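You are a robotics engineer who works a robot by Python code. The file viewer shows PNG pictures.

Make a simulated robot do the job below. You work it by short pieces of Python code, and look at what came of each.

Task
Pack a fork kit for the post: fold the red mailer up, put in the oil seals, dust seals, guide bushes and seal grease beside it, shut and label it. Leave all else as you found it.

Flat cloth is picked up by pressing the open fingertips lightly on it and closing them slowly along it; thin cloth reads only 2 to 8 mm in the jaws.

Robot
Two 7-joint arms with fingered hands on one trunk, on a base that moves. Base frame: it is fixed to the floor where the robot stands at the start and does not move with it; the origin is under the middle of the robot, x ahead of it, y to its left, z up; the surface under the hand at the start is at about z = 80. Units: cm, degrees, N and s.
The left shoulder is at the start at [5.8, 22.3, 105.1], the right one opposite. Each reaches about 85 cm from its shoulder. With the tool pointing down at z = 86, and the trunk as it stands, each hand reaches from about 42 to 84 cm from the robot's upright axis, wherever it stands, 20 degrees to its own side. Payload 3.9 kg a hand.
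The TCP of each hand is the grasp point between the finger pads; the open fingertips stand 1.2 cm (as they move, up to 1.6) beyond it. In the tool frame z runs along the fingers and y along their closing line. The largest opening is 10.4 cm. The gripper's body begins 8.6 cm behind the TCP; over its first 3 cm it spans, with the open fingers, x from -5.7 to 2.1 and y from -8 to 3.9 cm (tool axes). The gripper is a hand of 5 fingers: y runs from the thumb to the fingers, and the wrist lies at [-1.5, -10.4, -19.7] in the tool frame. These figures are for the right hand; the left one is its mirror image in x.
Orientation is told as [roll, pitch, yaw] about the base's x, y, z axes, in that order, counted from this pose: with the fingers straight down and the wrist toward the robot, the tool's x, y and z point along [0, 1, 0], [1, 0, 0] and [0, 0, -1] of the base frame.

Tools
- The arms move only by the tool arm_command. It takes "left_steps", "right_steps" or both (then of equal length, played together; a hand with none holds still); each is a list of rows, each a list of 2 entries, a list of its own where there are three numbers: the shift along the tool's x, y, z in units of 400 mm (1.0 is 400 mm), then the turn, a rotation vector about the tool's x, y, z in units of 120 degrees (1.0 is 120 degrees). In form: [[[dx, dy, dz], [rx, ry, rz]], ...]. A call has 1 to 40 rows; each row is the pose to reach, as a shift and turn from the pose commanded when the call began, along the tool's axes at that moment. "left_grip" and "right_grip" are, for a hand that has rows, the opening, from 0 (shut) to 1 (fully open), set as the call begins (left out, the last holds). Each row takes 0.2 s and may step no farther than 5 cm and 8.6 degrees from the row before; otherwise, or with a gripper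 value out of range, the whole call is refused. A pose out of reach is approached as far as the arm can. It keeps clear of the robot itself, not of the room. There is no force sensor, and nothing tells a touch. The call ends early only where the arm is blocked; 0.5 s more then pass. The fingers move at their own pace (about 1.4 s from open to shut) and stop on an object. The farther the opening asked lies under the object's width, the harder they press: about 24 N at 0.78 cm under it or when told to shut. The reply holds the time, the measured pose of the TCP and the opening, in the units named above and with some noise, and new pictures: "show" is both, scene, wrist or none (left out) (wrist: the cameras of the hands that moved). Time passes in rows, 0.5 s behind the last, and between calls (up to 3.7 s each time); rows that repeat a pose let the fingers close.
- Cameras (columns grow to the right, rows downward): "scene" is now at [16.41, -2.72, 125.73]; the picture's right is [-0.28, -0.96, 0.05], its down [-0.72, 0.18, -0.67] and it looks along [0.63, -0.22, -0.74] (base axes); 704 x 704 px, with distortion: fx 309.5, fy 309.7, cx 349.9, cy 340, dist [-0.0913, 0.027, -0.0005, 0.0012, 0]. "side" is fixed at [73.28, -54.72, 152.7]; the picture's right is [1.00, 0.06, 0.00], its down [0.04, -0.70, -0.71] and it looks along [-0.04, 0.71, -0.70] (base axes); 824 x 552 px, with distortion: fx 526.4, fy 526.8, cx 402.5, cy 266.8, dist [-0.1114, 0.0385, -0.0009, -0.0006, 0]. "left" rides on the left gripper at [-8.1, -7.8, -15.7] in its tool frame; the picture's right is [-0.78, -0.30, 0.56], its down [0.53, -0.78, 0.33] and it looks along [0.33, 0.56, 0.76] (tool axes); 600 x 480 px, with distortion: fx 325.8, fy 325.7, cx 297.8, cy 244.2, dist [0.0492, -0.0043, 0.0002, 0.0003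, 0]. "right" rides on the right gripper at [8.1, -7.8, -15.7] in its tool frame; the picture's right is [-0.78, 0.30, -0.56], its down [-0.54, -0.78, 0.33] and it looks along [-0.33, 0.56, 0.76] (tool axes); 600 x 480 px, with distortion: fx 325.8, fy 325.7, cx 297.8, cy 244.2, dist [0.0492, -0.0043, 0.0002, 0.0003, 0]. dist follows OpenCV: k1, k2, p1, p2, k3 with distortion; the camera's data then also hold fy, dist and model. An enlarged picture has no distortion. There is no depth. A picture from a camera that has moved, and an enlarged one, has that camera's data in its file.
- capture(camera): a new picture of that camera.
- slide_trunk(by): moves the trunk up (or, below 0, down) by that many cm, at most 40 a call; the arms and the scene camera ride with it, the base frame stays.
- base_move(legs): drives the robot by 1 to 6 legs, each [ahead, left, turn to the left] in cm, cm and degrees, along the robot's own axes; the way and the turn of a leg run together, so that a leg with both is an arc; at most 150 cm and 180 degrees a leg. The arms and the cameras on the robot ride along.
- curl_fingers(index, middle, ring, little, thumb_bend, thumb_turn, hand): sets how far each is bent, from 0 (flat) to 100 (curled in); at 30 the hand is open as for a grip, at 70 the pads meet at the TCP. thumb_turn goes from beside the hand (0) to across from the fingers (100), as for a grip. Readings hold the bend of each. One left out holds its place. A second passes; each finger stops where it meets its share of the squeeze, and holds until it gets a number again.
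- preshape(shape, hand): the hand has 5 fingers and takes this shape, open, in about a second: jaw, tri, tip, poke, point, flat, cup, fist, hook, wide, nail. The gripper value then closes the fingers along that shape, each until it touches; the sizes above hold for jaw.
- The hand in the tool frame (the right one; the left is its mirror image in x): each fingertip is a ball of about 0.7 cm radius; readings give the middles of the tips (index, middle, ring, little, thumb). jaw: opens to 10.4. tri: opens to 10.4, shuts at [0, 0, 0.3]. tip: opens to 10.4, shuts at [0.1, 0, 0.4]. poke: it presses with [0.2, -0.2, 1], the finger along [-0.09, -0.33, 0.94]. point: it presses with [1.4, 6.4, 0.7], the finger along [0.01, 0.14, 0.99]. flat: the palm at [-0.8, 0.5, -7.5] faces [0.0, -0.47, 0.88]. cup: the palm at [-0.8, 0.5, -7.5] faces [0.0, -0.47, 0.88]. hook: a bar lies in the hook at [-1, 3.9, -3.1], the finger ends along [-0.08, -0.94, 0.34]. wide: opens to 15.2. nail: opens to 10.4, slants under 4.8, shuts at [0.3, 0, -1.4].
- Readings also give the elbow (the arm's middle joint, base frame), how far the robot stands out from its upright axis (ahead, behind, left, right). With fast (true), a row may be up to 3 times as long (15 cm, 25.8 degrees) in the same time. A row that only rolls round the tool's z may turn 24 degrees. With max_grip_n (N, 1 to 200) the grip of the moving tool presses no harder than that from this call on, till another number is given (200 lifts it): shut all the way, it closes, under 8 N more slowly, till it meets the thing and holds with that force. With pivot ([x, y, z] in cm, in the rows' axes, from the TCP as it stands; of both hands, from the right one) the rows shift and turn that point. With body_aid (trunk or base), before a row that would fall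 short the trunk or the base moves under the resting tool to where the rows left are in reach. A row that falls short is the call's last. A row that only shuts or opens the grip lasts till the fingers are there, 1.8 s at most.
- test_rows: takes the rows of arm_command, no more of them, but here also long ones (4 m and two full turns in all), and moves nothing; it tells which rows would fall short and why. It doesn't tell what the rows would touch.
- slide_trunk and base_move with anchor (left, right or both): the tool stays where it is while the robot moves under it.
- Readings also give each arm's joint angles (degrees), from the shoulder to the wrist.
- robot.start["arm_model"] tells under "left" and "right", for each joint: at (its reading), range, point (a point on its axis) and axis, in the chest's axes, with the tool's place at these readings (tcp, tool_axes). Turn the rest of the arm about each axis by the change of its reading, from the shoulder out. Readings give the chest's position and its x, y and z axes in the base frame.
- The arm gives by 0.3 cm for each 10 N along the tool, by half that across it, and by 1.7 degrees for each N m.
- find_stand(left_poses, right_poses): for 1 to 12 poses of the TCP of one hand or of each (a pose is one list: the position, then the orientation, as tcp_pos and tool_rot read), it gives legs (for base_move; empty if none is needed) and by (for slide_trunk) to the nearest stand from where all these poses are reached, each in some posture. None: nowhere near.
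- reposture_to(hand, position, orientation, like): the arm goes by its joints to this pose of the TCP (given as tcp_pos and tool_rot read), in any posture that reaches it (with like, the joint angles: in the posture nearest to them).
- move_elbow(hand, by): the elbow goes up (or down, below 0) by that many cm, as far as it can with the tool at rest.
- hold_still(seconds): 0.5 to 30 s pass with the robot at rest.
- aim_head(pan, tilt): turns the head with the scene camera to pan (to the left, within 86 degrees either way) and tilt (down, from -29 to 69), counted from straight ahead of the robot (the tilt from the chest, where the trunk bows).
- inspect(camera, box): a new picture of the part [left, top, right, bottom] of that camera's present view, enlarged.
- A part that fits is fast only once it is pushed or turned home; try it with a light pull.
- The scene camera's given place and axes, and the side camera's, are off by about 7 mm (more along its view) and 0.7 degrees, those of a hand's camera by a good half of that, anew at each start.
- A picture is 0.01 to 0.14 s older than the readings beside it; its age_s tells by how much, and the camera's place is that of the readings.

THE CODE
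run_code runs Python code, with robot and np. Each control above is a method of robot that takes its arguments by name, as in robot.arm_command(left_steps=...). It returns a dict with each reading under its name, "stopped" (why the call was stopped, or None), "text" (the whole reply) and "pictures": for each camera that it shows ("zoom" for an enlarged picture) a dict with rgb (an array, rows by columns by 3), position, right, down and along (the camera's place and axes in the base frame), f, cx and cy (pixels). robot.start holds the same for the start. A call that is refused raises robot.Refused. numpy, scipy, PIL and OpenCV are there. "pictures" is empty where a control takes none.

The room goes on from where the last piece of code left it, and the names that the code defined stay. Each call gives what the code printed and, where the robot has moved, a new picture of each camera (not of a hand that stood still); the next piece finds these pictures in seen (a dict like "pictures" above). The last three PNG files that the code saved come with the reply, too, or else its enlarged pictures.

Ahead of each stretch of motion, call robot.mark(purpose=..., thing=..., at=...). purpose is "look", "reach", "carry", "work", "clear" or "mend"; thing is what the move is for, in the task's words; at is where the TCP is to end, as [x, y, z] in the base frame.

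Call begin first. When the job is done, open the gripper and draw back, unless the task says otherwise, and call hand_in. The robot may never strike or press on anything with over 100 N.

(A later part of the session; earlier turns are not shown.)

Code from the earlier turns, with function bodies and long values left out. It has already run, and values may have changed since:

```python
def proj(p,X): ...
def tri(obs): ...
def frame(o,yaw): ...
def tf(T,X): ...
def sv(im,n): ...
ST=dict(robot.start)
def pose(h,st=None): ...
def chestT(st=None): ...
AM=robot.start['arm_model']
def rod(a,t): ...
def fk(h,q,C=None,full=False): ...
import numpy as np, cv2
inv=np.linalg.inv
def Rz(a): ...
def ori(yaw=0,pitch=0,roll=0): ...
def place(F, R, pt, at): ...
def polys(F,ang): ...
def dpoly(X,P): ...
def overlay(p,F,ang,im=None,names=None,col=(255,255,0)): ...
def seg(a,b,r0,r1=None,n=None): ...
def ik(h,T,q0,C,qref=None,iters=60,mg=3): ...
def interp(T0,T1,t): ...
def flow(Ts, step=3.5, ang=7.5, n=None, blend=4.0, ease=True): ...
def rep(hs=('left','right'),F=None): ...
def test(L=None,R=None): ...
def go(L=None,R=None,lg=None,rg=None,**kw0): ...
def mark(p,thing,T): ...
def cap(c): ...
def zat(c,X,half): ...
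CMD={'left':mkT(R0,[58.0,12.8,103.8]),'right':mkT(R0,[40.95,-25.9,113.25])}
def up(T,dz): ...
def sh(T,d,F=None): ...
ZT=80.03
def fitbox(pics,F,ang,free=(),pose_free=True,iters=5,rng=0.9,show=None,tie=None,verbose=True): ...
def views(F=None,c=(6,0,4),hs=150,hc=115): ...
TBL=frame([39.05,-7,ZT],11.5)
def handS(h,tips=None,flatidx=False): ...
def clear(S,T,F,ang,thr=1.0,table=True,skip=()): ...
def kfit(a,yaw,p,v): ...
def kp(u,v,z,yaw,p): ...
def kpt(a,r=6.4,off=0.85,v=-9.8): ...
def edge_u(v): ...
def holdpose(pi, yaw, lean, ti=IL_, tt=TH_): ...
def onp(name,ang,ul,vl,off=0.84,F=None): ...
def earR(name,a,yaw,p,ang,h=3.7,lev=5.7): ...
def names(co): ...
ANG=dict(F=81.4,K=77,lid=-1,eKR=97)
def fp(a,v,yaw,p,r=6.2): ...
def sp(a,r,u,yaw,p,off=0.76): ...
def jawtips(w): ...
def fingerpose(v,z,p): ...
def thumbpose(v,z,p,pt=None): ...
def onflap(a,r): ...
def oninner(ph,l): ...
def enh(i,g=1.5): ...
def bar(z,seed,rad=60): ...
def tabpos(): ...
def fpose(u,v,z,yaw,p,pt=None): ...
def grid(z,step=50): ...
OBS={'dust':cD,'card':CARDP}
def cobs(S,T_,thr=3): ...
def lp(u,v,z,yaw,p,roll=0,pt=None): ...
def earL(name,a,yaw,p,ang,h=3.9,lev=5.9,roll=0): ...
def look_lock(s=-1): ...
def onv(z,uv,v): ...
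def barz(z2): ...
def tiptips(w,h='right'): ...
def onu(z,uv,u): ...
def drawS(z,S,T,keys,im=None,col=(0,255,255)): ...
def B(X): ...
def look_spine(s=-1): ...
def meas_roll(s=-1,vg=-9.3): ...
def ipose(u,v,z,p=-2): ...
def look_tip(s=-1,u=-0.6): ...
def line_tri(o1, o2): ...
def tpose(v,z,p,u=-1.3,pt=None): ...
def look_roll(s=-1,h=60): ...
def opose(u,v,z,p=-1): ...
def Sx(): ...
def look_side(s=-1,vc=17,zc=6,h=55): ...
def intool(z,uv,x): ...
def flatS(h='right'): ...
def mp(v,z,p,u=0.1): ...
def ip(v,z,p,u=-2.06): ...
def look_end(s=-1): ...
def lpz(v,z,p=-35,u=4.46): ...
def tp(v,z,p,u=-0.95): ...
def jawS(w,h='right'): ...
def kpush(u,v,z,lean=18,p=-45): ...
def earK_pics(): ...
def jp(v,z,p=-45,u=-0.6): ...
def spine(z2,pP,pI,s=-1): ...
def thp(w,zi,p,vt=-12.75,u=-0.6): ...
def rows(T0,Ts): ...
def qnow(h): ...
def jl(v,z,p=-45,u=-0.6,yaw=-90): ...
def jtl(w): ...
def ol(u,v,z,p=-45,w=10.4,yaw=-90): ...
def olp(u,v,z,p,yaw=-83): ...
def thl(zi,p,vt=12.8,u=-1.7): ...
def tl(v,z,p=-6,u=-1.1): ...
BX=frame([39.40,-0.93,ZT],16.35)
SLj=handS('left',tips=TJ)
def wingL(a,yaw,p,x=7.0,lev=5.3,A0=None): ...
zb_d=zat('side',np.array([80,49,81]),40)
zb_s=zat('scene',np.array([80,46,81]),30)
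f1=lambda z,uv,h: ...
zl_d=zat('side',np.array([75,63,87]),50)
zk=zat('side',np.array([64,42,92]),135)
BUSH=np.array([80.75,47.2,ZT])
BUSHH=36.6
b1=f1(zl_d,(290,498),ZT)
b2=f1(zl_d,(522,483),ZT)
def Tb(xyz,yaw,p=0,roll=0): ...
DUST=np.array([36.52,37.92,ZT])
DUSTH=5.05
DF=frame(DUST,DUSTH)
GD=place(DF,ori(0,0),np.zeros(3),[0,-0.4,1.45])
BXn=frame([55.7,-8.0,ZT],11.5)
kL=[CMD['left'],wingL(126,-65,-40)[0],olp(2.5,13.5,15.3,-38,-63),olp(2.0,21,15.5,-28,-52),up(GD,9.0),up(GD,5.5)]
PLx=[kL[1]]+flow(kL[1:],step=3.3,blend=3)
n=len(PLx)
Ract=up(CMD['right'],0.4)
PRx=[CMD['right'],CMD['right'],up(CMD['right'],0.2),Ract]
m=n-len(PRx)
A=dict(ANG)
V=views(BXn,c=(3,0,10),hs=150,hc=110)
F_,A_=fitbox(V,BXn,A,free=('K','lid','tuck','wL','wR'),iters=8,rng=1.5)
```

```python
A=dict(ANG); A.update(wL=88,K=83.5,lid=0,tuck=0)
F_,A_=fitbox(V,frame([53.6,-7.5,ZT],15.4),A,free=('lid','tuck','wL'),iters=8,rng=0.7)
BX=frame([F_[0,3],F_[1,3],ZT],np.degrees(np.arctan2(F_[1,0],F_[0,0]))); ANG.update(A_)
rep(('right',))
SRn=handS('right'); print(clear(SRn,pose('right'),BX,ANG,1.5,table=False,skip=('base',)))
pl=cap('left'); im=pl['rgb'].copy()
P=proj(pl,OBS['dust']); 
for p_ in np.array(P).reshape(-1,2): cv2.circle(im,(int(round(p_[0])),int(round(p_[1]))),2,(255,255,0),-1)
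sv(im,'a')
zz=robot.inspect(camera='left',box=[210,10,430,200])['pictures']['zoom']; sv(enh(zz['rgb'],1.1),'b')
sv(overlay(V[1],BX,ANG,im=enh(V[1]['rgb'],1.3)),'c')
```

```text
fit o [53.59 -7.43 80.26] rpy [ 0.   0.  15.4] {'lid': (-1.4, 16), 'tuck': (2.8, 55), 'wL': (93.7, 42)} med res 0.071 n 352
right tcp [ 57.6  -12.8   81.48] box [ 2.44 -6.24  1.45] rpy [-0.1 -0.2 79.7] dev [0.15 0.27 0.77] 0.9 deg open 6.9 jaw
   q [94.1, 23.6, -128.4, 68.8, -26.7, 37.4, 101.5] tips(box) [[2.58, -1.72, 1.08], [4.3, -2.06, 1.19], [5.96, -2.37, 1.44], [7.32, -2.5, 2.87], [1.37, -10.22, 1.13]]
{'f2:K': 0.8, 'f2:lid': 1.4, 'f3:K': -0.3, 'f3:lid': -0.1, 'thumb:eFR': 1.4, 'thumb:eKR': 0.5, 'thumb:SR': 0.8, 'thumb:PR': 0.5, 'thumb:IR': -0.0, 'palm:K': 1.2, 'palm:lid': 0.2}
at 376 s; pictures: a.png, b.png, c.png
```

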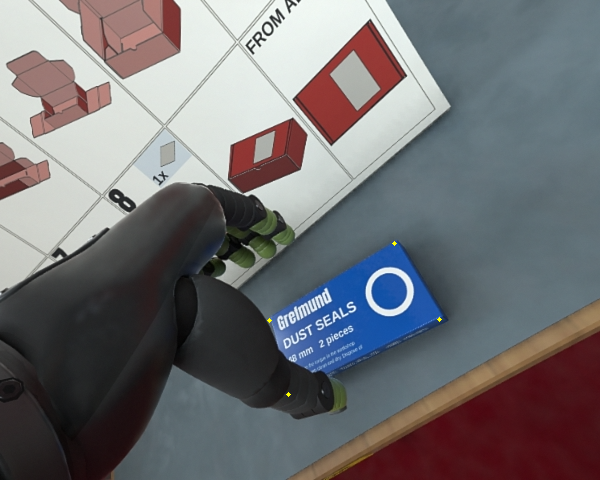

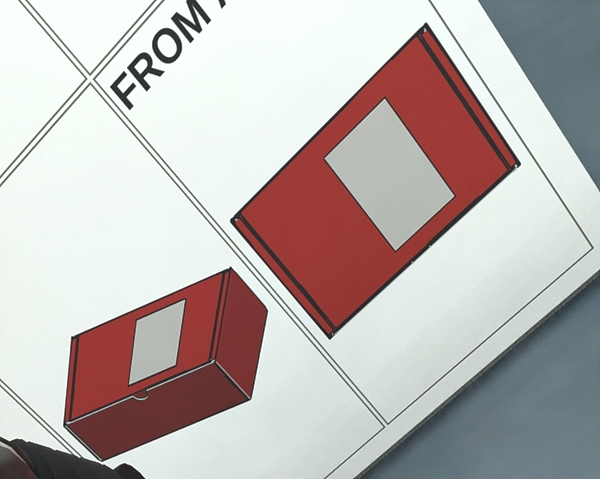

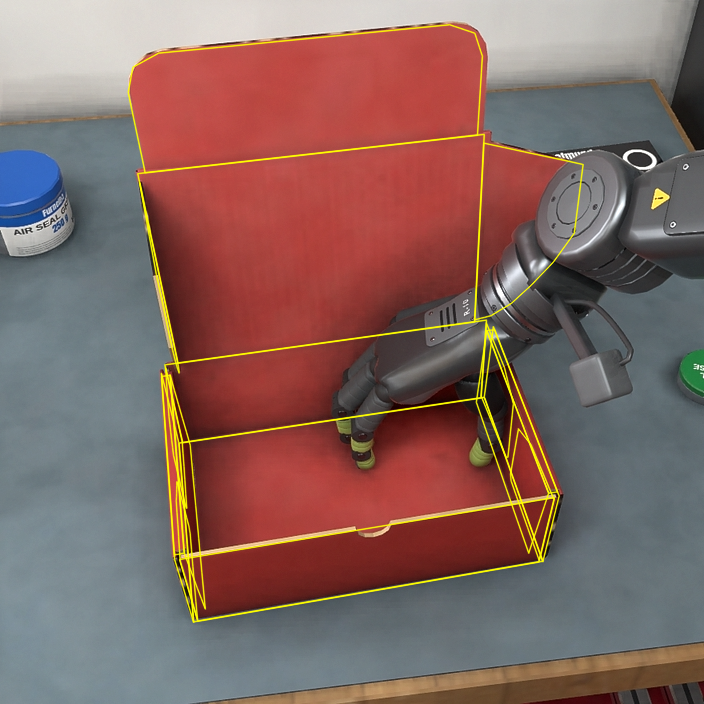

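```python
H_=cv2.getPerspectiveTransform(np.float32([(232,218),(426,23),(520,165),(332,339)]),np.float32([(7.8,12.13),(7.8,-12.13),(-7.8,-12.13),(-7.8,12.13)]))
print('label on card (u,v)',cv2.perspectiveTransform(np.float32([[(325,157),(386,97),(455,196),(396,251)]]),H_).round(2))
OBS2={'card':OBS['card'],
 'strutR':np.array([[50.7,34,80.2],[64.6,36.7,80.2],[59.8,35.8,101.]]),
 'strutL':np.array([[45.4,59.0,80.2],[59.3,61.8,80.2],[54.5,60.8,101.]]),
 'cbase':np.array([[48.6,24.9,80.2],[67.5,28.7,80.2],[59.2,69.8,80.2],[40.3,66.2,80.2]])}
DISP=frame([74.05,62.3,ZT],11.3)
JAR=np.array([81.9,25.2,ZT])
def dbox(X,F,half,z0,z1):
    Y=tf(inv(F),X); c=np.array([0,0,(z0+z1)/2]); h=np.array([half[0],half[1],(z1-z0)/2]); q=np.abs(Y-c)-h
    return np.linalg.norm(np.maximum(q,0),axis=1)+np.minimum(q.max(1),0)
def dcyl(X,c,r,h):
    q=np.c_[np.hypot(X[:,0]-c[0],X[:,1]-c[1])-r,X[:,2]-(c[2]+h)]
    return np.linalg.norm(np.maximum(q,0),axis=1)+np.minimum(q.max(1),0)
def world(X,r,mail=True,F=None,ang=None):
    o={n:(dpoly(X,P)-r).min() for n,P in OBS2.items()}
    o['disp']=(dbox(X,DISP,(5.5,5.85),0,7.4)-r).min(); o['jar']=(dcyl(X,JAR,4.0,7)-r).min()
    Y=tf(inv(TBL),X); m=Y[:,0]>-0.9-r
    o['table']=(Y[m,2]-r[m]).min() if m.any() else 99
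    o['wall']=(68-Y[:,0]-r).min()
    if mail:
        PL=polys(BX if F is None else F,ANG if ang is None else ang)
        o['mailer']=min((dpoly(X,PL[n])-r).min() for n in ('lid','tuck','wL','wR','K','F','SL','SR'))
    return o
def armS(h,q,C):
    E,P,A=fk(h,q,C,True)
    S=np.concatenate([seg(P[1],P[3],5.5,6.0),seg(P[3],P[3]+0.3*(P[5]-P[3]),6.3,5.0),seg(P[3]+0.3*(P[5]-P[3]),P[5],4.8,4.6)])[::3]
    return np.vstack([S,np.r_[P[5],4.8]]),P
C0=chestT(); rb=ST['robot x, y, heading']; CREL=inv(frame([rb[0],rb[1],0],rb[2]))@C0
def chestAt(x,y,th,dz=0):
    C=CREL.copy(); C[2,3]+=dz
    if dz<0:
        s=-dz/12; C[0,3]+=4.1*s; C[:3,:3]=rod(np.array([0,1.,0]),np.radians(7.6*s))@C[:3,:3]
    return frame([x,y,0],th)@C
def swivels(h,T,C,n=14,seed=0):
    rg=np.random.default_rng(seed); R=np.array(AM[h]['range'],float); out=[]
    for k in range(n):
        q0=np.array([rg.uniform(-20,120),rg.uniform(0,100),rg.uniform(-130,20),rg.uniform(30,120),rg.uniform(-60,120),rg.uniform(-90,60),rg.uniform(-100,100)])
        q,e=ik(h,T,q0,C,qref=q0)
        if e<0.2: out.append(q)
    return out
GB=place(frame(BUSH,BUSHH),ori(0,0),np.zeros(3),[0,0.4,1.6])
import time; t0=time.time()
qs=swivels('right',GB,chestAt(14,8,62))
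for q in qs:
    S,P=armS('right',q,chestAt(14,8,62)); o=world(S[:,:3],S[:,3]); print(q.round(0),P[1].round(0),P[3].round(0),{k:round(v,1) for k,v in o.items() if v<5})
print(time.time()-t0)
```

```text
label on card (u,v) [[[ 5.7   1.83]
  [ 5.66 -5.72]
  [-5.65 -5.66]
  [-5.64  1.84]]]
[  87.   37. -118.   51.   72.  -38.   59.] [ 34.  -1. 117.] [ 63.  15. 114.] {'card': np.float64(0.5), 'mailer': np.float64(4.9)}
[  68.   38.  -73.   51. -132.   52. -132.] [ 34.  -1. 117.] [ 63.  12. 107.] {'card': np.float64(0.6), 'mailer': np.float64(0.9)}
[ 55.   2.  34.  51. -24. -61.  -2.] [ 34.  -1. 117.] [49. 22. 99.] {'card': np.float64(-3.9), 'strutR': np.float64(1.1)}
[ 60.  35. -51.  51.  36. -57.  41.] [ 34.  -1. 117.] [ 61.  12. 104.] {'card': np.float64(0.5), 'mailer': np.float64(0.7)}
[ 51.  22. -13.  51.  11. -64.  23.] [ 34.  -1. 117.] [56. 15. 99.] {'card': np.float64(-1.6), 'strutR': np.float64(3.8), 'mailer': np.float64(3.5)}
[ 50.  13.   7.  51.  -4. -64.  13.] [ 34.  -1. 117.] [53. 18. 98.] {'card': np.float64(-3.6), 'strutR': np.float64(2.6)}
[  86.   37. -115.   51. -109.   39. -121.] [ 34.  -1. 117.] [ 63.  14. 114.] {'card': np.float64(0.4), 'mailer': np.float64(4.5)}
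[  88.   36. -122.   51. -105.   36. -120.] [ 34.  -1. 117.] [ 63.  15. 115.] {'card': np.float64(0.5)}
[ 57.  33. -44.  51.  31. -59.  38.] [ 34.  -1. 117.] [ 60.  13. 103.] {'card': np.float64(0.3), 'mailer': np.float64(0.8)}
[ 56.  31. -38.  51.  27. -60.  35.] [ 34.  -1. 117.] [ 60.  13. 102.] {'card': np.float64(0.1), 'mailer': np.float64(1.2)}
[ 65.  38. -65.  51.  44. -54.  46.] [ 34.  -1. 117.] [ 62.  12. 106.] {'card': np.float64(0.7), 'mailer': np.float64(0.8)}
[ 72.  39. -83.  51.  53. -49.  51.] [ 34.  -1. 117.] [ 63.  12. 109.] {'card': np.float64(0.5), 'mailer': np.float64(1.2)}
[ 57.  32. -42.  51.  30. -59.  37.] [ 34.  -1. 117.] [ 60.  13. 102.] {'card': np.float64(0.3), 'mailer': np.float64(0.9)}
[ 65.  38. -66.  51.  44. -54.  46.] [ 34.  -1. 117.] [ 62.  12. 106.] {'card': np.float64(0.7), 'mailer': np.float64(0.8)}
2.171060800552368
at 376 s; pictures: none, as the robot has not moved
```

```python
from scipy.optimize import minimize
def bushT(roll,yaw=0): return place(frame(BUSH,BUSHH),ori(yaw,0,roll),np.zeros(3),[0,0.4,1.6])
print(tf(bushT(20),np.array([[-1.5,-10.4,-19.7]])).round(1),tf(bushT(-20),np.array([[-1.5,-10.4,-19.7]])).round(1))
def standxy(d,s): return tf(TBL,np.array([[d-0.9,s,0]]))[0][:2]
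def elbow_circle(h,T,C,nn=24):
    # approximate: elbow circle from shoulder and wrist points
    Sh=tf(C,np.array([AM[h]['point'][1]]))[0]; W=tf(T,np.array([[-1.5 if h=='right' else 1.5,-10.4,-19.7]]))[0]
    return Sh,W
res=[]
t0=time.time()
for roll in (0,-15,-25,15,25):
  T=bushT(roll)
  Wp=tf(T,np.array([[-1.5,-10.4,-19.7]]))[0]
  if roll!=0 and Wp[1]>41: continue
  for th in (50,65,80,95):
    for s in (10,16,22,28):
      for dz in (-6,0,10):
        x,y=standxy(-22,s); C=chestAt(x,y,th,dz)
        Sh=tf(C,np.array([AM['right']['point'][1]]))[0]
        if np.linalg.norm(Sh-Wp)>63: continue
        cs=[]
        for q0 in ([60,35,-50,51,36,-57,41],[87,37,-118,51,72,-38,59]):
            q,e=ik('right',T,np.array(q0,float),C,qref=np.array(q0,float),iters=25)
            if e>0.3: cs.append(-9); continue
            S,P=armS('right',q,C); o=world(S[:,:3],S[:,3]); cs.append(min(o.values()))
        res.append((round(min(cs),1),np.round(cs,1).tolist(),roll,th,s,dz,round(x,1),round(y,1),Sh.round(0).tolist(),int(q[3])))
res.sort(reverse=True)
for r_ in res[:25]: print(r_)
res.sort(key=lambda r_:-max(r_[1]))
print()
for r_ in res[:12]: print(r_)
print(time.time()-t0)
```

```text
[[77.  34.8 99.6]] [[ 69.   45.6 100.7]]
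(np.float64(5.5), [5.5, 5.6], 25, 95, 28, 10, np.float64(11.0), np.float64(15.9), [33.0, 20.0, 127.0], 65)
(np.float64(5.4), [5.4, 5.5], 25, 95, 22, 10, np.float64(12.2), np.float64(10.0), [34.0, 14.0, 127.0], 61)
(np.float64(5.4), [5.4, 5.4], 15, 95, 28, 10, np.float64(11.0), np.float64(15.9), [33.0, 20.0, 127.0], 70)
(np.float64(5.2), [5.2, 5.2], 15, 95, 22, 10, np.float64(12.2), np.float64(10.0), [34.0, 14.0, 127.0], 66)
(np.float64(4.7), [4.7, 5.1], 15, 95, 16, 10, np.float64(13.4), np.float64(4.1), [35.0, 8.0, 127.0], 59)
(np.float64(4.2), [5.1, 4.2], 15, 95, 28, 0, np.float64(11.0), np.float64(15.9), [33.0, 20.0, 117.0], 84)
(np.float64(4.1), [4.1, 4.1], 0, 95, 28, 10, np.float64(11.0), np.float64(15.9), [33.0, 20.0, 127.0], 75)
(np.float64(3.8), [3.8, 3.9], 0, 95, 22, 10, np.float64(12.2), np.float64(10.0), [34.0, 14.0, 127.0], 69)
(np.float64(3.6), [3.6, 5.3], 25, 95, 16, 10, np.float64(13.4), np.float64(4.1), [35.0, 8.0, 127.0], 55)
(np.float64(3.4), [3.4, 4.4], 15, 80, 28, 10, np.float64(11.0), np.float64(15.9), [33.0, 14.0, 127.0], 63)
(np.float64(2.9), [3.4, 2.9], 0, 95, 22, 0, np.float64(12.2), np.float64(10.0), [34.0, 14.0, 117.0], 82)
(np.float64(2.7), [2.7, 2.9], 0, 95, 16, 0, np.float64(13.4), np.float64(4.1), [35.0, 8.0, 117.0], 75)
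(np.float64(2.6), [3.6, 2.6], 0, 95, 28, 0, np.float64(11.0), np.float64(15.9), [33.0, 20.0, 117.0], 88)
(np.float64(2.5), [2.5, 4.3], 15, 95, 10, 10, np.float64(14.6), np.float64(-1.8), [36.0, 2.0, 127.0], 48)
(np.float64(2.4), [2.4, 3.6], 0, 95, 16, 10, np.float64(13.4), np.float64(4.1), [35.0, 8.0, 127.0], 61)
(np.float64(2.3), [2.3, 4.8], 25, 80, 28, 10, np.float64(11.0), np.float64(15.9), [33.0, 14.0, 127.0], 58)
(np.float64(2.0), [2.0, 2.7], 25, 80, 10, 10, np.float64(14.6), np.float64(-1.8), [36.0, -4.0, 127.0], 21)
(np.float64(1.9), [1.9, 2.9], 25, 65, 28, 10, np.float64(11.0), np.float64(15.9), [32.0, 8.0, 127.0], 43)
(np.float64(1.9), [1.9, 2.4], 25, 65, 22, 10, np.float64(12.2), np.float64(10.0), [33.0, 2.0, 127.0], 30)
(np.float64(1.9), [1.9, 2.3], 0, 95, 16, -6, np.float64(13.4), np.float64(4.1), [35.0, 10.0, 111.0], 83)
(np.float64(1.8), [1.8, 4.3], 15, 80, 22, 10, np.float64(12.2), np.float64(10.0), [34.0, 8.0, 127.0], 56)
(np.float64(1.8), [1.8, 2.1], 0, 95, 22, -6, np.float64(12.2), np.float64(10.0), [34.0, 16.0, 111.0], 90)
(np.float64(1.4), [2.3, 1.4], 15, 95, 22, -6, np.float64(12.2), np.float64(10.0), [34.0, 16.0, 111.0], 87)
(np.float64(1.4), [1.4, 2.1], 0, 80, 28, 0, np.float64(11.0), np.float64(15.9), [33.0, 14.0, 117.0], 80)
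(np.float64(1.3), [1.3, 1.8], 25, 50, 22, 0, np.float64(12.2), np.float64(10.0), [30.0, -3.0, 117.0], 19)

(np.float64(1.2), [1.2, 6.0], 25, 95, 22, 0, np.float64(12.2), np.float64(10.0), [34.0, 14.0, 117.0], 77)
(np.float64(5.5), [5.5, 5.6], 25, 95, 28, 10, np.float64(11.0), np.float64(15.9), [33.0, 20.0, 127.0], 65)
(np.float64(5.4), [5.4, 5.5], 25, 95, 22, 10, np.float64(12.2), np.float64(10.0), [34.0, 14.0, 127.0], 61)
(np.float64(5.4), [5.4, 5.4], 15, 95, 28, 10, np.float64(11.0), np.float64(15.9), [33.0, 20.0, 127.0], 70)
(np.float64(3.6), [3.6, 5.3], 25, 95, 16, 10, np.float64(13.4), np.float64(4.1), [35.0, 8.0, 127.0], 55)
(np.float64(5.2), [5.2, 5.2], 15, 95, 22, 10, np.float64(12.2), np.float64(10.0), [34.0, 14.0, 127.0], 66)
(np.float64(4.7), [4.7, 5.1], 15, 95, 16, 10, np.float64(13.4), np.float64(4.1), [35.0, 8.0, 127.0], 59)
(np.float64(4.2), [5.1, 4.2], 15, 95, 28, 0, np.float64(11.0), np.float64(15.9), [33.0, 20.0, 117.0], 84)
(np.float64(0.4), [0.4, 4.9], 25, 80, 22, 10, np.float64(12.2), np.float64(10.0), [34.0, 8.0, 127.0], 52)
(np.float64(-1.1), [-1.1, 4.9], 15, 95, 22, 0, np.float64(12.2), np.float64(10.0), [34.0, 14.0, 117.0], 80)
(np.float64(-1.9), [-1.9, 4.9], 15, 95, 16, 0, np.float64(13.4), np.float64(4.1), [35.0, 8.0, 117.0], 74)
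(np.float64(2.3), [2.3, 4.8], 25, 80, 28, 10, np.float64(11.0), np.float64(15.9), [33.0, 14.0, 127.0], 58)
22.85643744468689
at 376 s; pictures: none, as the robot has not moved
```

```python
def bushTL(roll,yaw=0): return place(frame(BUSH,BUSHH),ori(yaw,0,roll),np.zeros(3),[0,-0.2,1.6])
res=[]; t0=time.time()
for roll in (0,15,25):
  T=bushTL(roll)
  Wp=tf(T,np.array([[1.5,-10.4,-19.7]]))[0]; print(roll,Wp.round(1))
  for th in (-25,-40,-55,-70):
    for s in (4,12,20,28):
      for dz in (0,10):
        x,y=standxy(-22,s); C=chestAt(x,y,th,dz)
        Sh=tf(C,np.array([AM['left']['point'][1]]))[0]
        if np.linalg.norm(Sh-Wp)>63: continue
        cs=[]
        for q0 in ([60,80,-50,60,40,-50,41],[90,90,-100,60,60,-40,50],[90,100,-140,60,90,-40,50]):
            q,e=ik('left',T,np.array(q0,float),C,qref=np.array(q0,float),iters=25)
            if e>0.3: cs.append(-9); continue
            S,P=armS('left',q,C); o=world(S[:,:3],S[:,3]); cs.append(min(o.values()))
        res.append((round(float(np.mean(cs)),1),np.round(cs,1).tolist(),roll,th,s,dz,round(float(x),1),round(float(y),1),Sh.round(0).tolist(),q.round(0).tolist(),P[3].round(0).tolist()))
res.sort(reverse=True)
for r_ in res[:14]: print(r_)
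res.sort(key=lambda r_:-max(r_[1]))
print()
for r_ in res[:10]: print(r_)
print(time.time()-t0)
```

```text
0 [ 71.6  42.  101.3]
15 [ 74.7  37.9 101. ]
25 [ 76.7  35.2 100.1]
(5.8, [5.9, 5.8, 5.8], 25, -70, 28, 10, 11.0, 15.9, [33.0, 22.0, 127.0], [50.0, 95.0, -127.0, 73.0, 67.0, -40.0, 108.0], [63.0, 35.0, 127.0])
(5.8, [5.8, 5.8, 5.8], 25, -70, 20, 10, 12.6, 8.0, [35.0, 14.0, 127.0], [34.0, 93.0, -130.0, 68.0, 70.0, -23.0, 114.0], [65.0, 26.0, 127.0])
(5.6, [5.6, 5.6, 5.6], 25, -70, 12, 10, 14.2, 0.2, [36.0, 6.0, 127.0], [7.0, 86.0, -125.0, 59.0, 71.0, -5.0, 126.0], [66.0, 18.0, 123.0])
(5.1, [5.2, 5.1, 5.0], 15, -70, 28, 10, 11.0, 15.9, [33.0, 22.0, 127.0], [54.0, 100.0, -132.0, 77.0, 55.0, -32.0, 122.0], [62.0, 37.0, 129.0])
(5.0, [5.1, 5.0, 5.0], 15, -70, 20, 10, 12.6, 8.0, [35.0, 14.0, 127.0], [42.0, 96.0, -141.0, 71.0, 44.0, -15.0, 144.0], [64.0, 28.0, 128.0])
(4.9, [4.8, 4.9, 4.9], 25, -55, 20, 10, 12.6, 8.0, [32.0, 20.0, 127.0], [59.0, 89.0, -123.0, 68.0, 59.0, -47.0, 97.0], [60.0, 37.0, 125.0])
(4.8, [4.8, 4.8, 4.8], 25, -55, 12, 10, 14.2, 0.2, [34.0, 12.0, 127.0], [49.0, 91.0, -125.0, 63.0, 64.0, -33.0, 96.0], [61.0, 30.0, 126.0])
(4.7, [4.7, 4.7, 4.7], 25, -70, 4, 10, 15.8, -7.6, [38.0, -2.0, 127.0], [-13.0, 74.0, -129.0, 44.0, 83.0, 11.0, 133.0], [66.0, 13.0, 117.0])
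(4.7, [4.7, 4.7, 4.7], 15, -70, 12, 10, 14.2, 0.2, [36.0, 6.0, 127.0], [5.0, 85.0, -130.0, 61.0, 131.0, 11.0, 76.0], [66.0, 18.0, 123.0])
(4.6, [4.1, 4.7, 4.9], 25, -55, 28, 10, 11.0, 15.9, [31.0, 27.0, 127.0], [66.0, 84.0, -121.0, 70.0, 59.0, -57.0, 97.0], [60.0, 43.0, 124.0])
(4.4, [5.2, 4.4, 3.6], 25, -70, 12, 0, 14.2, 0.2, [36.0, 6.0, 117.0], [63.0, 121.0, -134.0, 74.0, 64.0, -34.0, 85.0], [58.0, 30.0, 124.0])
(4.3, [4.2, 4.3, 4.3], 25, -55, 4, 10, 15.8, -7.6, [35.0, 4.0, 127.0], [31.0, 87.0, -127.0, 52.0, 83.0, -16.0, 90.0], [63.0, 22.0, 124.0])
(4.1, [4.9, 4.5, 3.0], 25, -70, 20, 0, 12.6, 8.0, [35.0, 14.0, 117.0], [69.0, 122.0, -124.0, 82.0, 57.0, -50.0, 87.0], [56.0, 38.0, 123.0])
(4.1, [4.1, 4.1, 4.1], 15, -55, 28, 10, 11.0, 15.9, [31.0, 27.0, 127.0], [66.0, 90.0, -121.0, 75.0, 53.0, -49.0, 106.0], [58.0, 45.0, 125.0])

(5.8, [5.9, 5.8, 5.8], 25, -70, 28, 10, 11.0, 15.9, [33.0, 22.0, 127.0], [50.0, 95.0, -127.0, 73.0, 67.0, -40.0, 108.0], [63.0, 35.0, 127.0])
(5.8, [5.8, 5.8, 5.8], 25, -70, 20, 10, 12.6, 8.0, [35.0, 14.0, 127.0], [34.0, 93.0, -130.0, 68.0, 70.0, -23.0, 114.0], [65.0, 26.0, 127.0])
(5.6, [5.6, 5.6, 5.6], 25, -70, 12, 10, 14.2, 0.2, [36.0, 6.0, 127.0], [7.0, 86.0, -125.0, 59.0, 71.0, -5.0, 126.0], [66.0, 18.0, 123.0])
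(5.1, [5.2, 5.1, 5.0], 15, -70, 28, 10, 11.0, 15.9, [33.0, 22.0, 127.0], [54.0, 100.0, -132.0, 77.0, 55.0, -32.0, 122.0], [62.0, 37.0, 129.0])
(4.4, [5.2, 4.4, 3.6], 25, -70, 12, 0, 14.2, 0.2, [36.0, 6.0, 117.0], [63.0, 121.0, -134.0, 74.0, 64.0, -34.0, 85.0], [58.0, 30.0, 124.0])
(5.0, [5.1, 5.0, 5.0], 15, -70, 20, 10, 12.6, 8.0, [35.0, 14.0, 127.0], [42.0, 96.0, -141.0, 71.0, 44.0, -15.0, 144.0], [64.0, 28.0, 128.0])
(3.8, [5.0, 3.5, 2.7], 25, -70, 28, 0, 11.0, 15.9, [33.0, 22.0, 117.0], [71.0, 117.0, -118.0, 86.0, 56.0, -62.0, 90.0], [57.0, 44.0, 121.0])
(4.9, [4.8, 4.9, 4.9], 25, -55, 20, 10, 12.6, 8.0, [32.0, 20.0, 127.0], [59.0, 89.0, -123.0, 68.0, 59.0, -47.0, 97.0], [60.0, 37.0, 125.0])
(4.6, [4.1, 4.7, 4.9], 25, -55, 28, 10, 11.0, 15.9, [31.0, 27.0, 127.0], [66.0, 84.0, -121.0, 70.0, 59.0, -57.0, 97.0], [60.0, 43.0, 124.0])
(4.1, [4.9, 4.5, 3.0], 25, -70, 20, 0, 12.6, 8.0, [35.0, 14.0, 117.0], [69.0, 122.0, -124.0, 82.0, 57.0, -50.0, 87.0], [56.0, 38.0, 123.0])
38.06378412246704
at 376 s; pictures: none, as the robot has not moved
```

```python
ps=cap('scene')
print('pillar',[f1(ps,uv,ZT).round(1).tolist() for uv in [(470,288),(538,282),(443,257)]])
# dust box as the left camera sees it
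print([f1(pl,uv,ZT+1.5).round(2).tolist() for uv in [(398,240),(446,318),(271,316)]])
GD=place(frame(DUST+[0.05,-0.25,0],DUSTH),ori(0,0),np.zeros(3),[0,-0.4,1.45])
T0=CMD['right']
Rout=Tb([55,-49,93],2)
kR=[T0,sh(T0,[-0.4,0.4,1.3]),sh(T0,[-2.2,1.3,3.5]),sh(T0,[-3.2,1.3,11.0]),place(BX,ori(62,0),np.zeros(3),[-3.5,-17,13.5]),place(BX,ori(25,0),np.zeros(3),[-6,-31,13.5]),Rout]
PRx=flow(kR,step=3.8,blend=2.0); print(len(PRx))
for T in PRx: print(B(T[:3,3][None]).round(1)[0],clear(SRn,T,BX,ANG,1.5,skip=('base',),table=False))
_=test(None,PRx)
```

```text
pillar [[83.8, -42.2, 80.0], [88.6, -63.9, 80.0], [98.5, -36.3, 80.0]]
[[40.08, 31.88, 81.53], [34.02, 31.34, 81.53], [39.16, 43.82, 81.53]]
18
[ 1.4 -5.9  2.5] {'f3:K': 0.9, 'f3:lid': 0.9, 'thumb:eFR': 1.1, 'thumb:eKR': 0.9, 'thumb:SR': 1.2, 'thumb:PR': 0.8, 'thumb:IR': 0.4, 'palm:lid': 1.4}
[-0.1 -5.2  5.7] {'thumb:PR': 1.3, 'thumb:IR': 1.2}
[-0.6 -5.2  9.2] {'thumb:PR': 1.4, 'thumb:IR': 1.4}
[-1.3 -6.9 11.9] {}
[ -2.  -10.4  12.5] {}
[ -2.8 -13.8  13. ] {}
[ -3.5 -17.3  13.5] {}
[ -4.1 -20.1  13.5] {}
[ -4.5 -22.8  13.5] {}
[ -5.  -25.5  13.5] {}
[ -5.5 -28.2  13.5] {}
[ -6.  -30.8  13.5] {}
[ -6.6 -32.7  13.4] {}
[ -7.3 -34.4  13.3] {}
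[ -8.  -36.2  13.2] {}
[ -8.7 -37.9  13.1] {}
[ -9.4 -39.7  13. ] {}
[ -9.7 -40.4  13. ] {}
every row is in reach
right fingertips at the last pose, as now bent (base frame): [[59.4, -48.1, 92.7], [59.4, -49.8, 92.8], [59.6, -51.5, 93.1], [59.7, -52.9, 94.5], [50.9, -48.6, 92.8]]
at 376 s; pictures: scene, side
```

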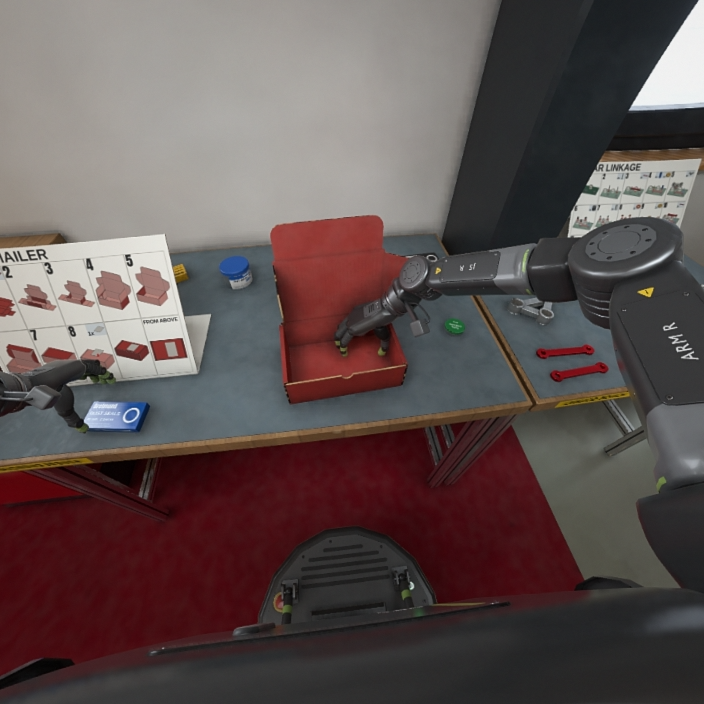

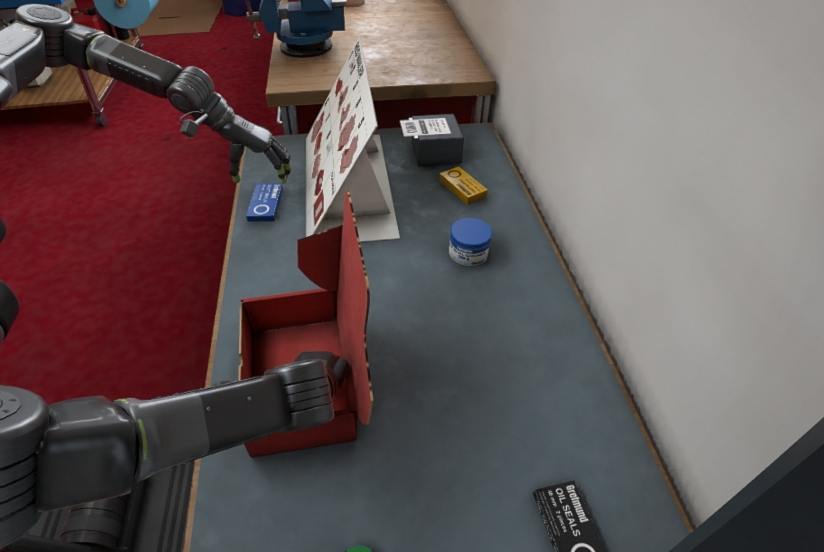

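```python
PRa=[sh(T0,[-0.2,0.3,0.9]),sh(T0,[-1.0,0.8,2.0])]+PRx[1:4]
PLa=[interp(CMD['left'],GD,s) for s in (0.25,0.5,0.75,0.92,1.0)]
mark('reach','dust seals',GD)
r=go(PLa,PRa); rep()
PRb=PRx[4:8]
r=go([GD]*4,PRb,lg=0.46,rg=0.84); rep(('left',))
print(np.round(ST['left_fingertips'],2))
```

```text
left tcp [36.55 37.34 81.45] box [-4.54 47.69  1.42] rpy [ -0.1   0.  -10.1] dev [-0.04  0.08 -0.03] 0.3 deg open 8.63 jaw
   q [-58.2, 98.4, 24.0, 105.5, 51.4, -21.1, 45.6] tips(box) [[0.36, 46.21, 1.02], [0.8, 47.95, 1.06], [0.9, 49.45, 1.4], [0.91, 51.02, 2.92], [-9.62, 48.59, 1.15]]
right tcp [ 54.15 -14.34  92.04] box [-1.29 -6.81 12.01] rpy [-0.2 -0.6 77.3] dev [-0.02  0.07  0.08] 0.4 deg open 7.41 jaw
   q [110.3, 32.0, -130.8, 88.6, -32.7, 35.2, 116.4] tips(box) [[-0.96, -2.3, 11.67], [0.84, -2.62, 11.81], [2.38, -3.09, 12.04], [3.88, -3.3, 13.53], [-2.29, -11.16, 11.67]]
left tcp [36.54 37.33 81.49] box [-4.55 47.68  1.46] rpy [ -0.1  -0.1 -10.1] dev [-0.05  0.07  0.01] 0.3 deg open 5.28 jaw
   q [-56.8, 98.4, 22.7, 105.6, 51.6, -21.0, 45.4] tips(box) [[-1.35, 46.52, 1.07], [-1.0, 48.13, 1.11], [-0.6, 49.75, 1.38], [-0.85, 51.37, 2.6], [-8.03, 48.29, 1.09]]
[[-0.58  3.36  0.4 ]
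 [ 1.06  3.42  0.35]
 [ 2.73  3.53  0.08]
 [ 4.28  3.   -1.14]
 [-0.01 -3.53  0.36]]
at 380 s; pictures: scene, right, left, side
```

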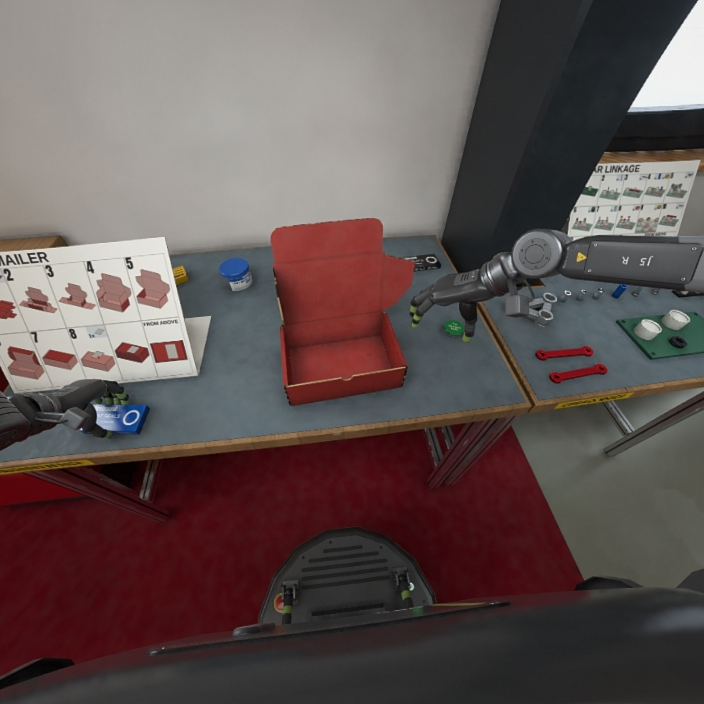

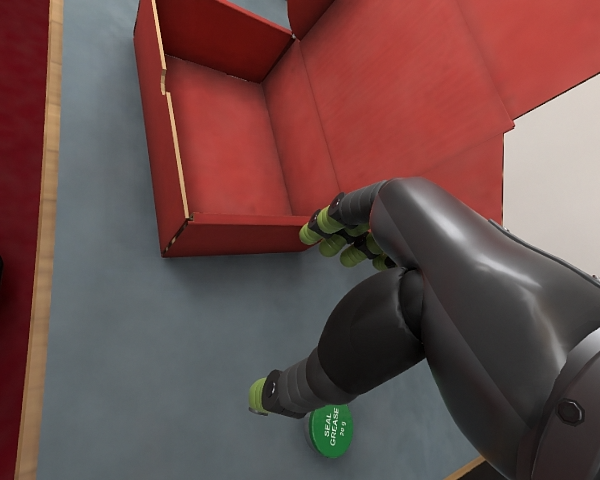

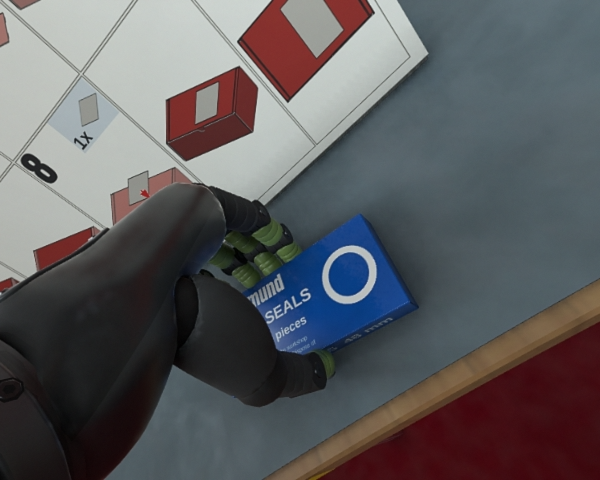

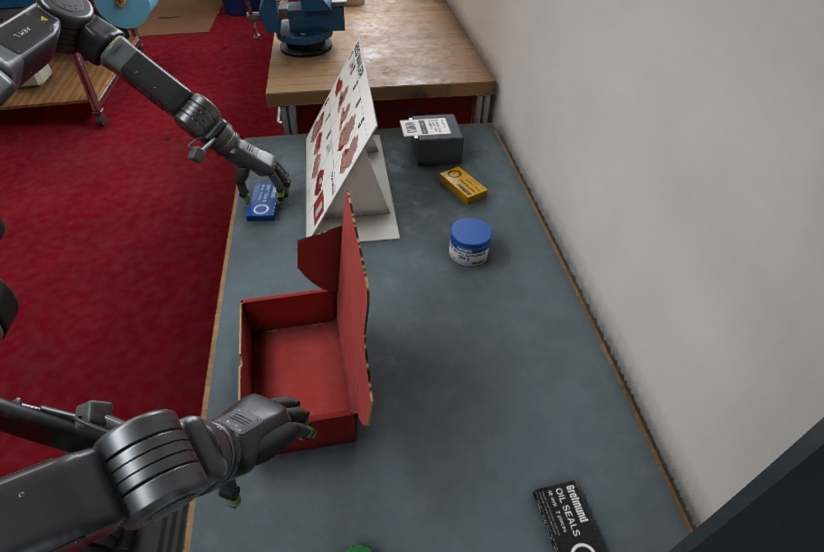

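```python
A=dict(ANG); A.update(K=85,lid=0,tuck=1,wL=90)
V=views(BX,c=(3,0,10),hs=150,hc=110); pr=zat('right',tf(BX,np.array([[2,2,7]]))[0],190)
F_,A_=fitbox(V+[pr],BX,A,free=('K','lid','tuck','wL','wR','F'),iters=8,rng=0.7)
BX=frame([F_[0,3],F_[1,3],ZT],np.degrees(np.arctan2(F_[1,0],F_[0,0]))); 
sv(overlay(V[1],BX,A_,im=enh(V[1]['rgb'],1.3)),'a')
za=zat('right',tf(BX,np.array([[0,11.0,0.3]]))[0],55); zb=zat('scene',tf(BX,np.array([[2,-11.0,0.3]]))[0],20)
sv(np.concatenate([enh(za['rgb'],2.0),cv2.resize(enh(zb['rgb'],1.8),(480,480))],1),'b')
zp=zat('scene',np.array([90,-42,82]),60); sv(grid(dict(rgb=enh(zp['rgb'],1.6))),'c')
```

```text
fit o [53.55 -7.61 80.34] rpy [ 0.    0.   15.33] {'K': (84.7, 1), 'lid': (-3.4, 16), 'tuck': (3.8, 50), 'wL': (93.3, 41), 'wR': (2.8, 23), 'F': (86.0, 77)} med res 0.079 n 476
Traceback (most recent call last):
  File "code250", line 7, in <module>
    sv(np.concatenate([enh(za['rgb'],2.0),cv2.resize(enh(zb['rgb'],1.8),(480,480))],1),'b')
       ~~~~~~~~~~~~~~^^^^^^^^^^^^^^^^^^^^^^^^^^^^^^^^^^^^^^^^^^^^^^^^^^^^^^^^^^^^^^^^^
ValueError: all the input array dimensions except for the concatenation axis must match exactly, but along dimension 0, the array at index 0 has size 479 and the array at index 1 has size 480
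at 380 s; pictures: a.png
```

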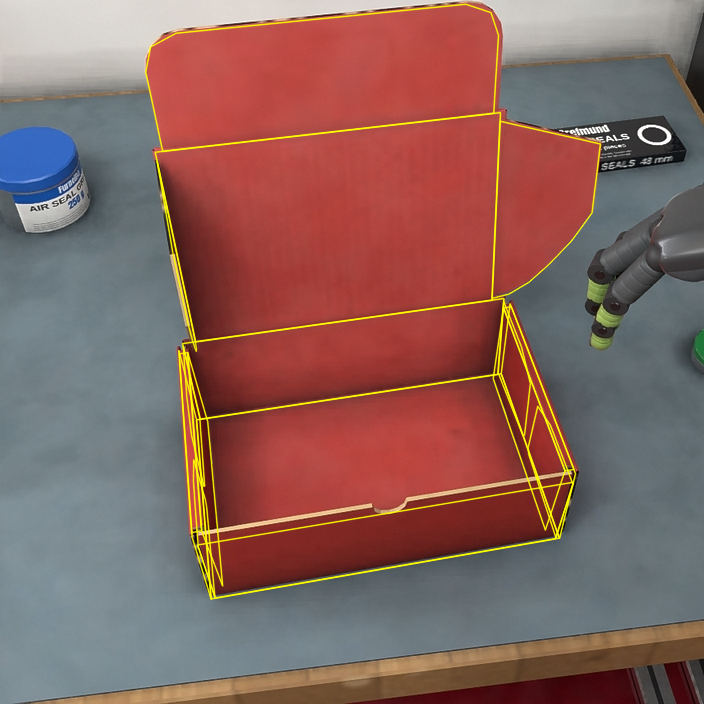

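```python
def side2(a,b,h=480):
    g=lambda im: cv2.resize(im,(int(im.shape[1]*h/im.shape[0]),h))
    return np.concatenate([g(a),g(b)],1)
ANG.update(K=85,lid=-2,tuck=2,wL=92,wR=2,F=90.5)
sv(side2(enh(za['rgb'],2.0),enh(zb['rgb'],1.8)),'b')
zp=zat('scene',np.array([90,-42,82]),60); sv(grid(dict(rgb=enh(zp['rgb'],1.6))),'c')
zt=zat('right',np.array([67,-35,81]),50); sv(grid(dict(rgb=enh(zt['rgb'],1.4))),'a')
```

```text
at 380 s; pictures: b.png, c.png, a.png
```

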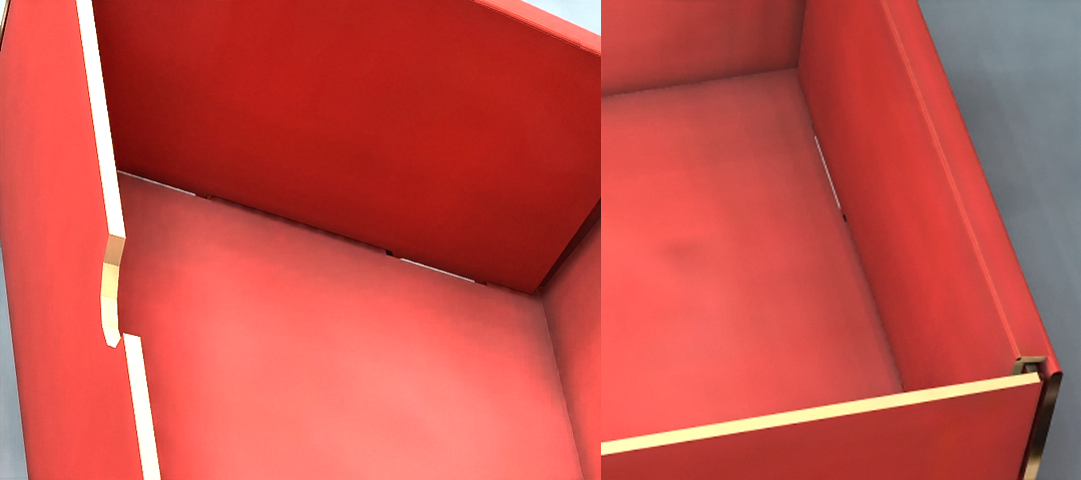

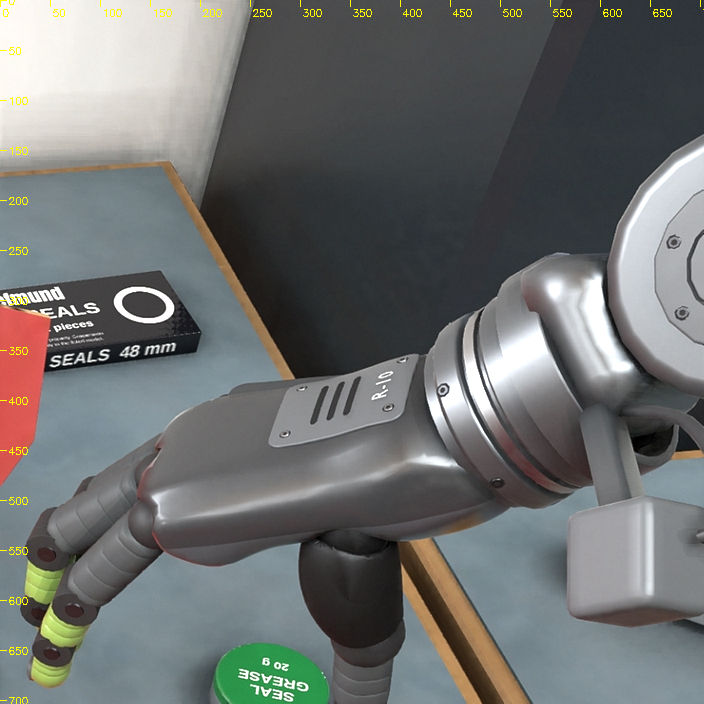

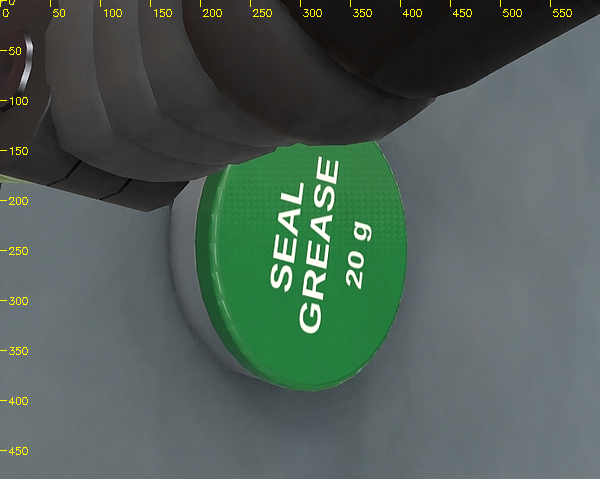

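```python
kL=[GD,up(GD,5),Tb([35,31,92],5),Tb([32,20,95],2)]
PRc=PRx[8:]
PLc=flow(kL,n=len(PRc),blend=3)
_=test(PLc,PRc)
mark('carry','dust seals',PLc[-1])
r=go(PLc,PRc); rep()
def leg_to(x,y,th):
    b=ST['robot x, y, heading']; dth=(th-b[2]+180)%360-180
    d=Rz(-b[2])[:2,:2]@np.array([x-b[0],y-b[1]]) if False else np.array([[np.cos(np.radians(b[2])),np.sin(np.radians(b[2]))],[-np.sin(np.radians(b[2])),np.cos(np.radians(b[2]))]])@np.array([x-b[0],y-b[1]])
    a=np.radians(dth)
    if abs(a)>1e-4:
        M=np.array([[np.sin(a),np.cos(a)-1],[1-np.cos(a),np.sin(a)]])/a
        d=np.linalg.solve(M,d)
    return [round(float(d[0]),1),round(float(d[1]),1),round(float(dth),1)]
print(leg_to(16.5,-13.3,26))
```

```text
every row is in reach
left fingertips at the last pose, as now bent (base frame): [[35.3, 19.6, 94.6], [35.3, 21.3, 94.6], [35.3, 22.9, 95.0], [34.8, 24.5, 96.2], [28.4, 20.0, 94.7]]
right fingertips at the last pose, as now bent (base frame): [[60.0, -48.1, 92.7], [60.0, -49.8, 92.8], [60.2, -51.5, 93.0], [60.2, -53.0, 94.7], [49.8, -49.1, 92.8]]
left tcp [31.87 19.97 95.28] box [-13.62  32.33  15.25] rpy [ -0.3    0.2  -13.33] dev [-0.13  0.01  0.28] 0.4 deg open 5.27 jaw
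   q [-32.5, 93.7, 24.6, 143.8, 52.6, -58.9, 59.1] tips(box) [[-10.49, 30.98, 14.84], [-9.93, 32.64, 14.79], [-9.56, 34.17, 15.14], [-9.71, 35.8, 16.36], [-17.06, 33.13, 14.9]]
right tcp [ 55.07 -48.86  93.05] box [ -9.44 -40.19  13.02] rpy [ -0.3   -0.2  -13.13] dev [0.1  0.12 0.05] 0.4 deg open 8.64 jaw
   q [22.1, 23.7, 25.3, 112.0, -156.0, 102.7, 172.4] tips(box) [[-4.37, -40.75, 12.65], [-4.91, -42.33, 12.8], [-5.08, -44.09, 12.91], [-5.52, -45.53, 14.65], [-14.52, -39.01, 12.72]]
[12.2, -3.7, 15.9]
at 386 s; pictures: scene, right, left, side
```

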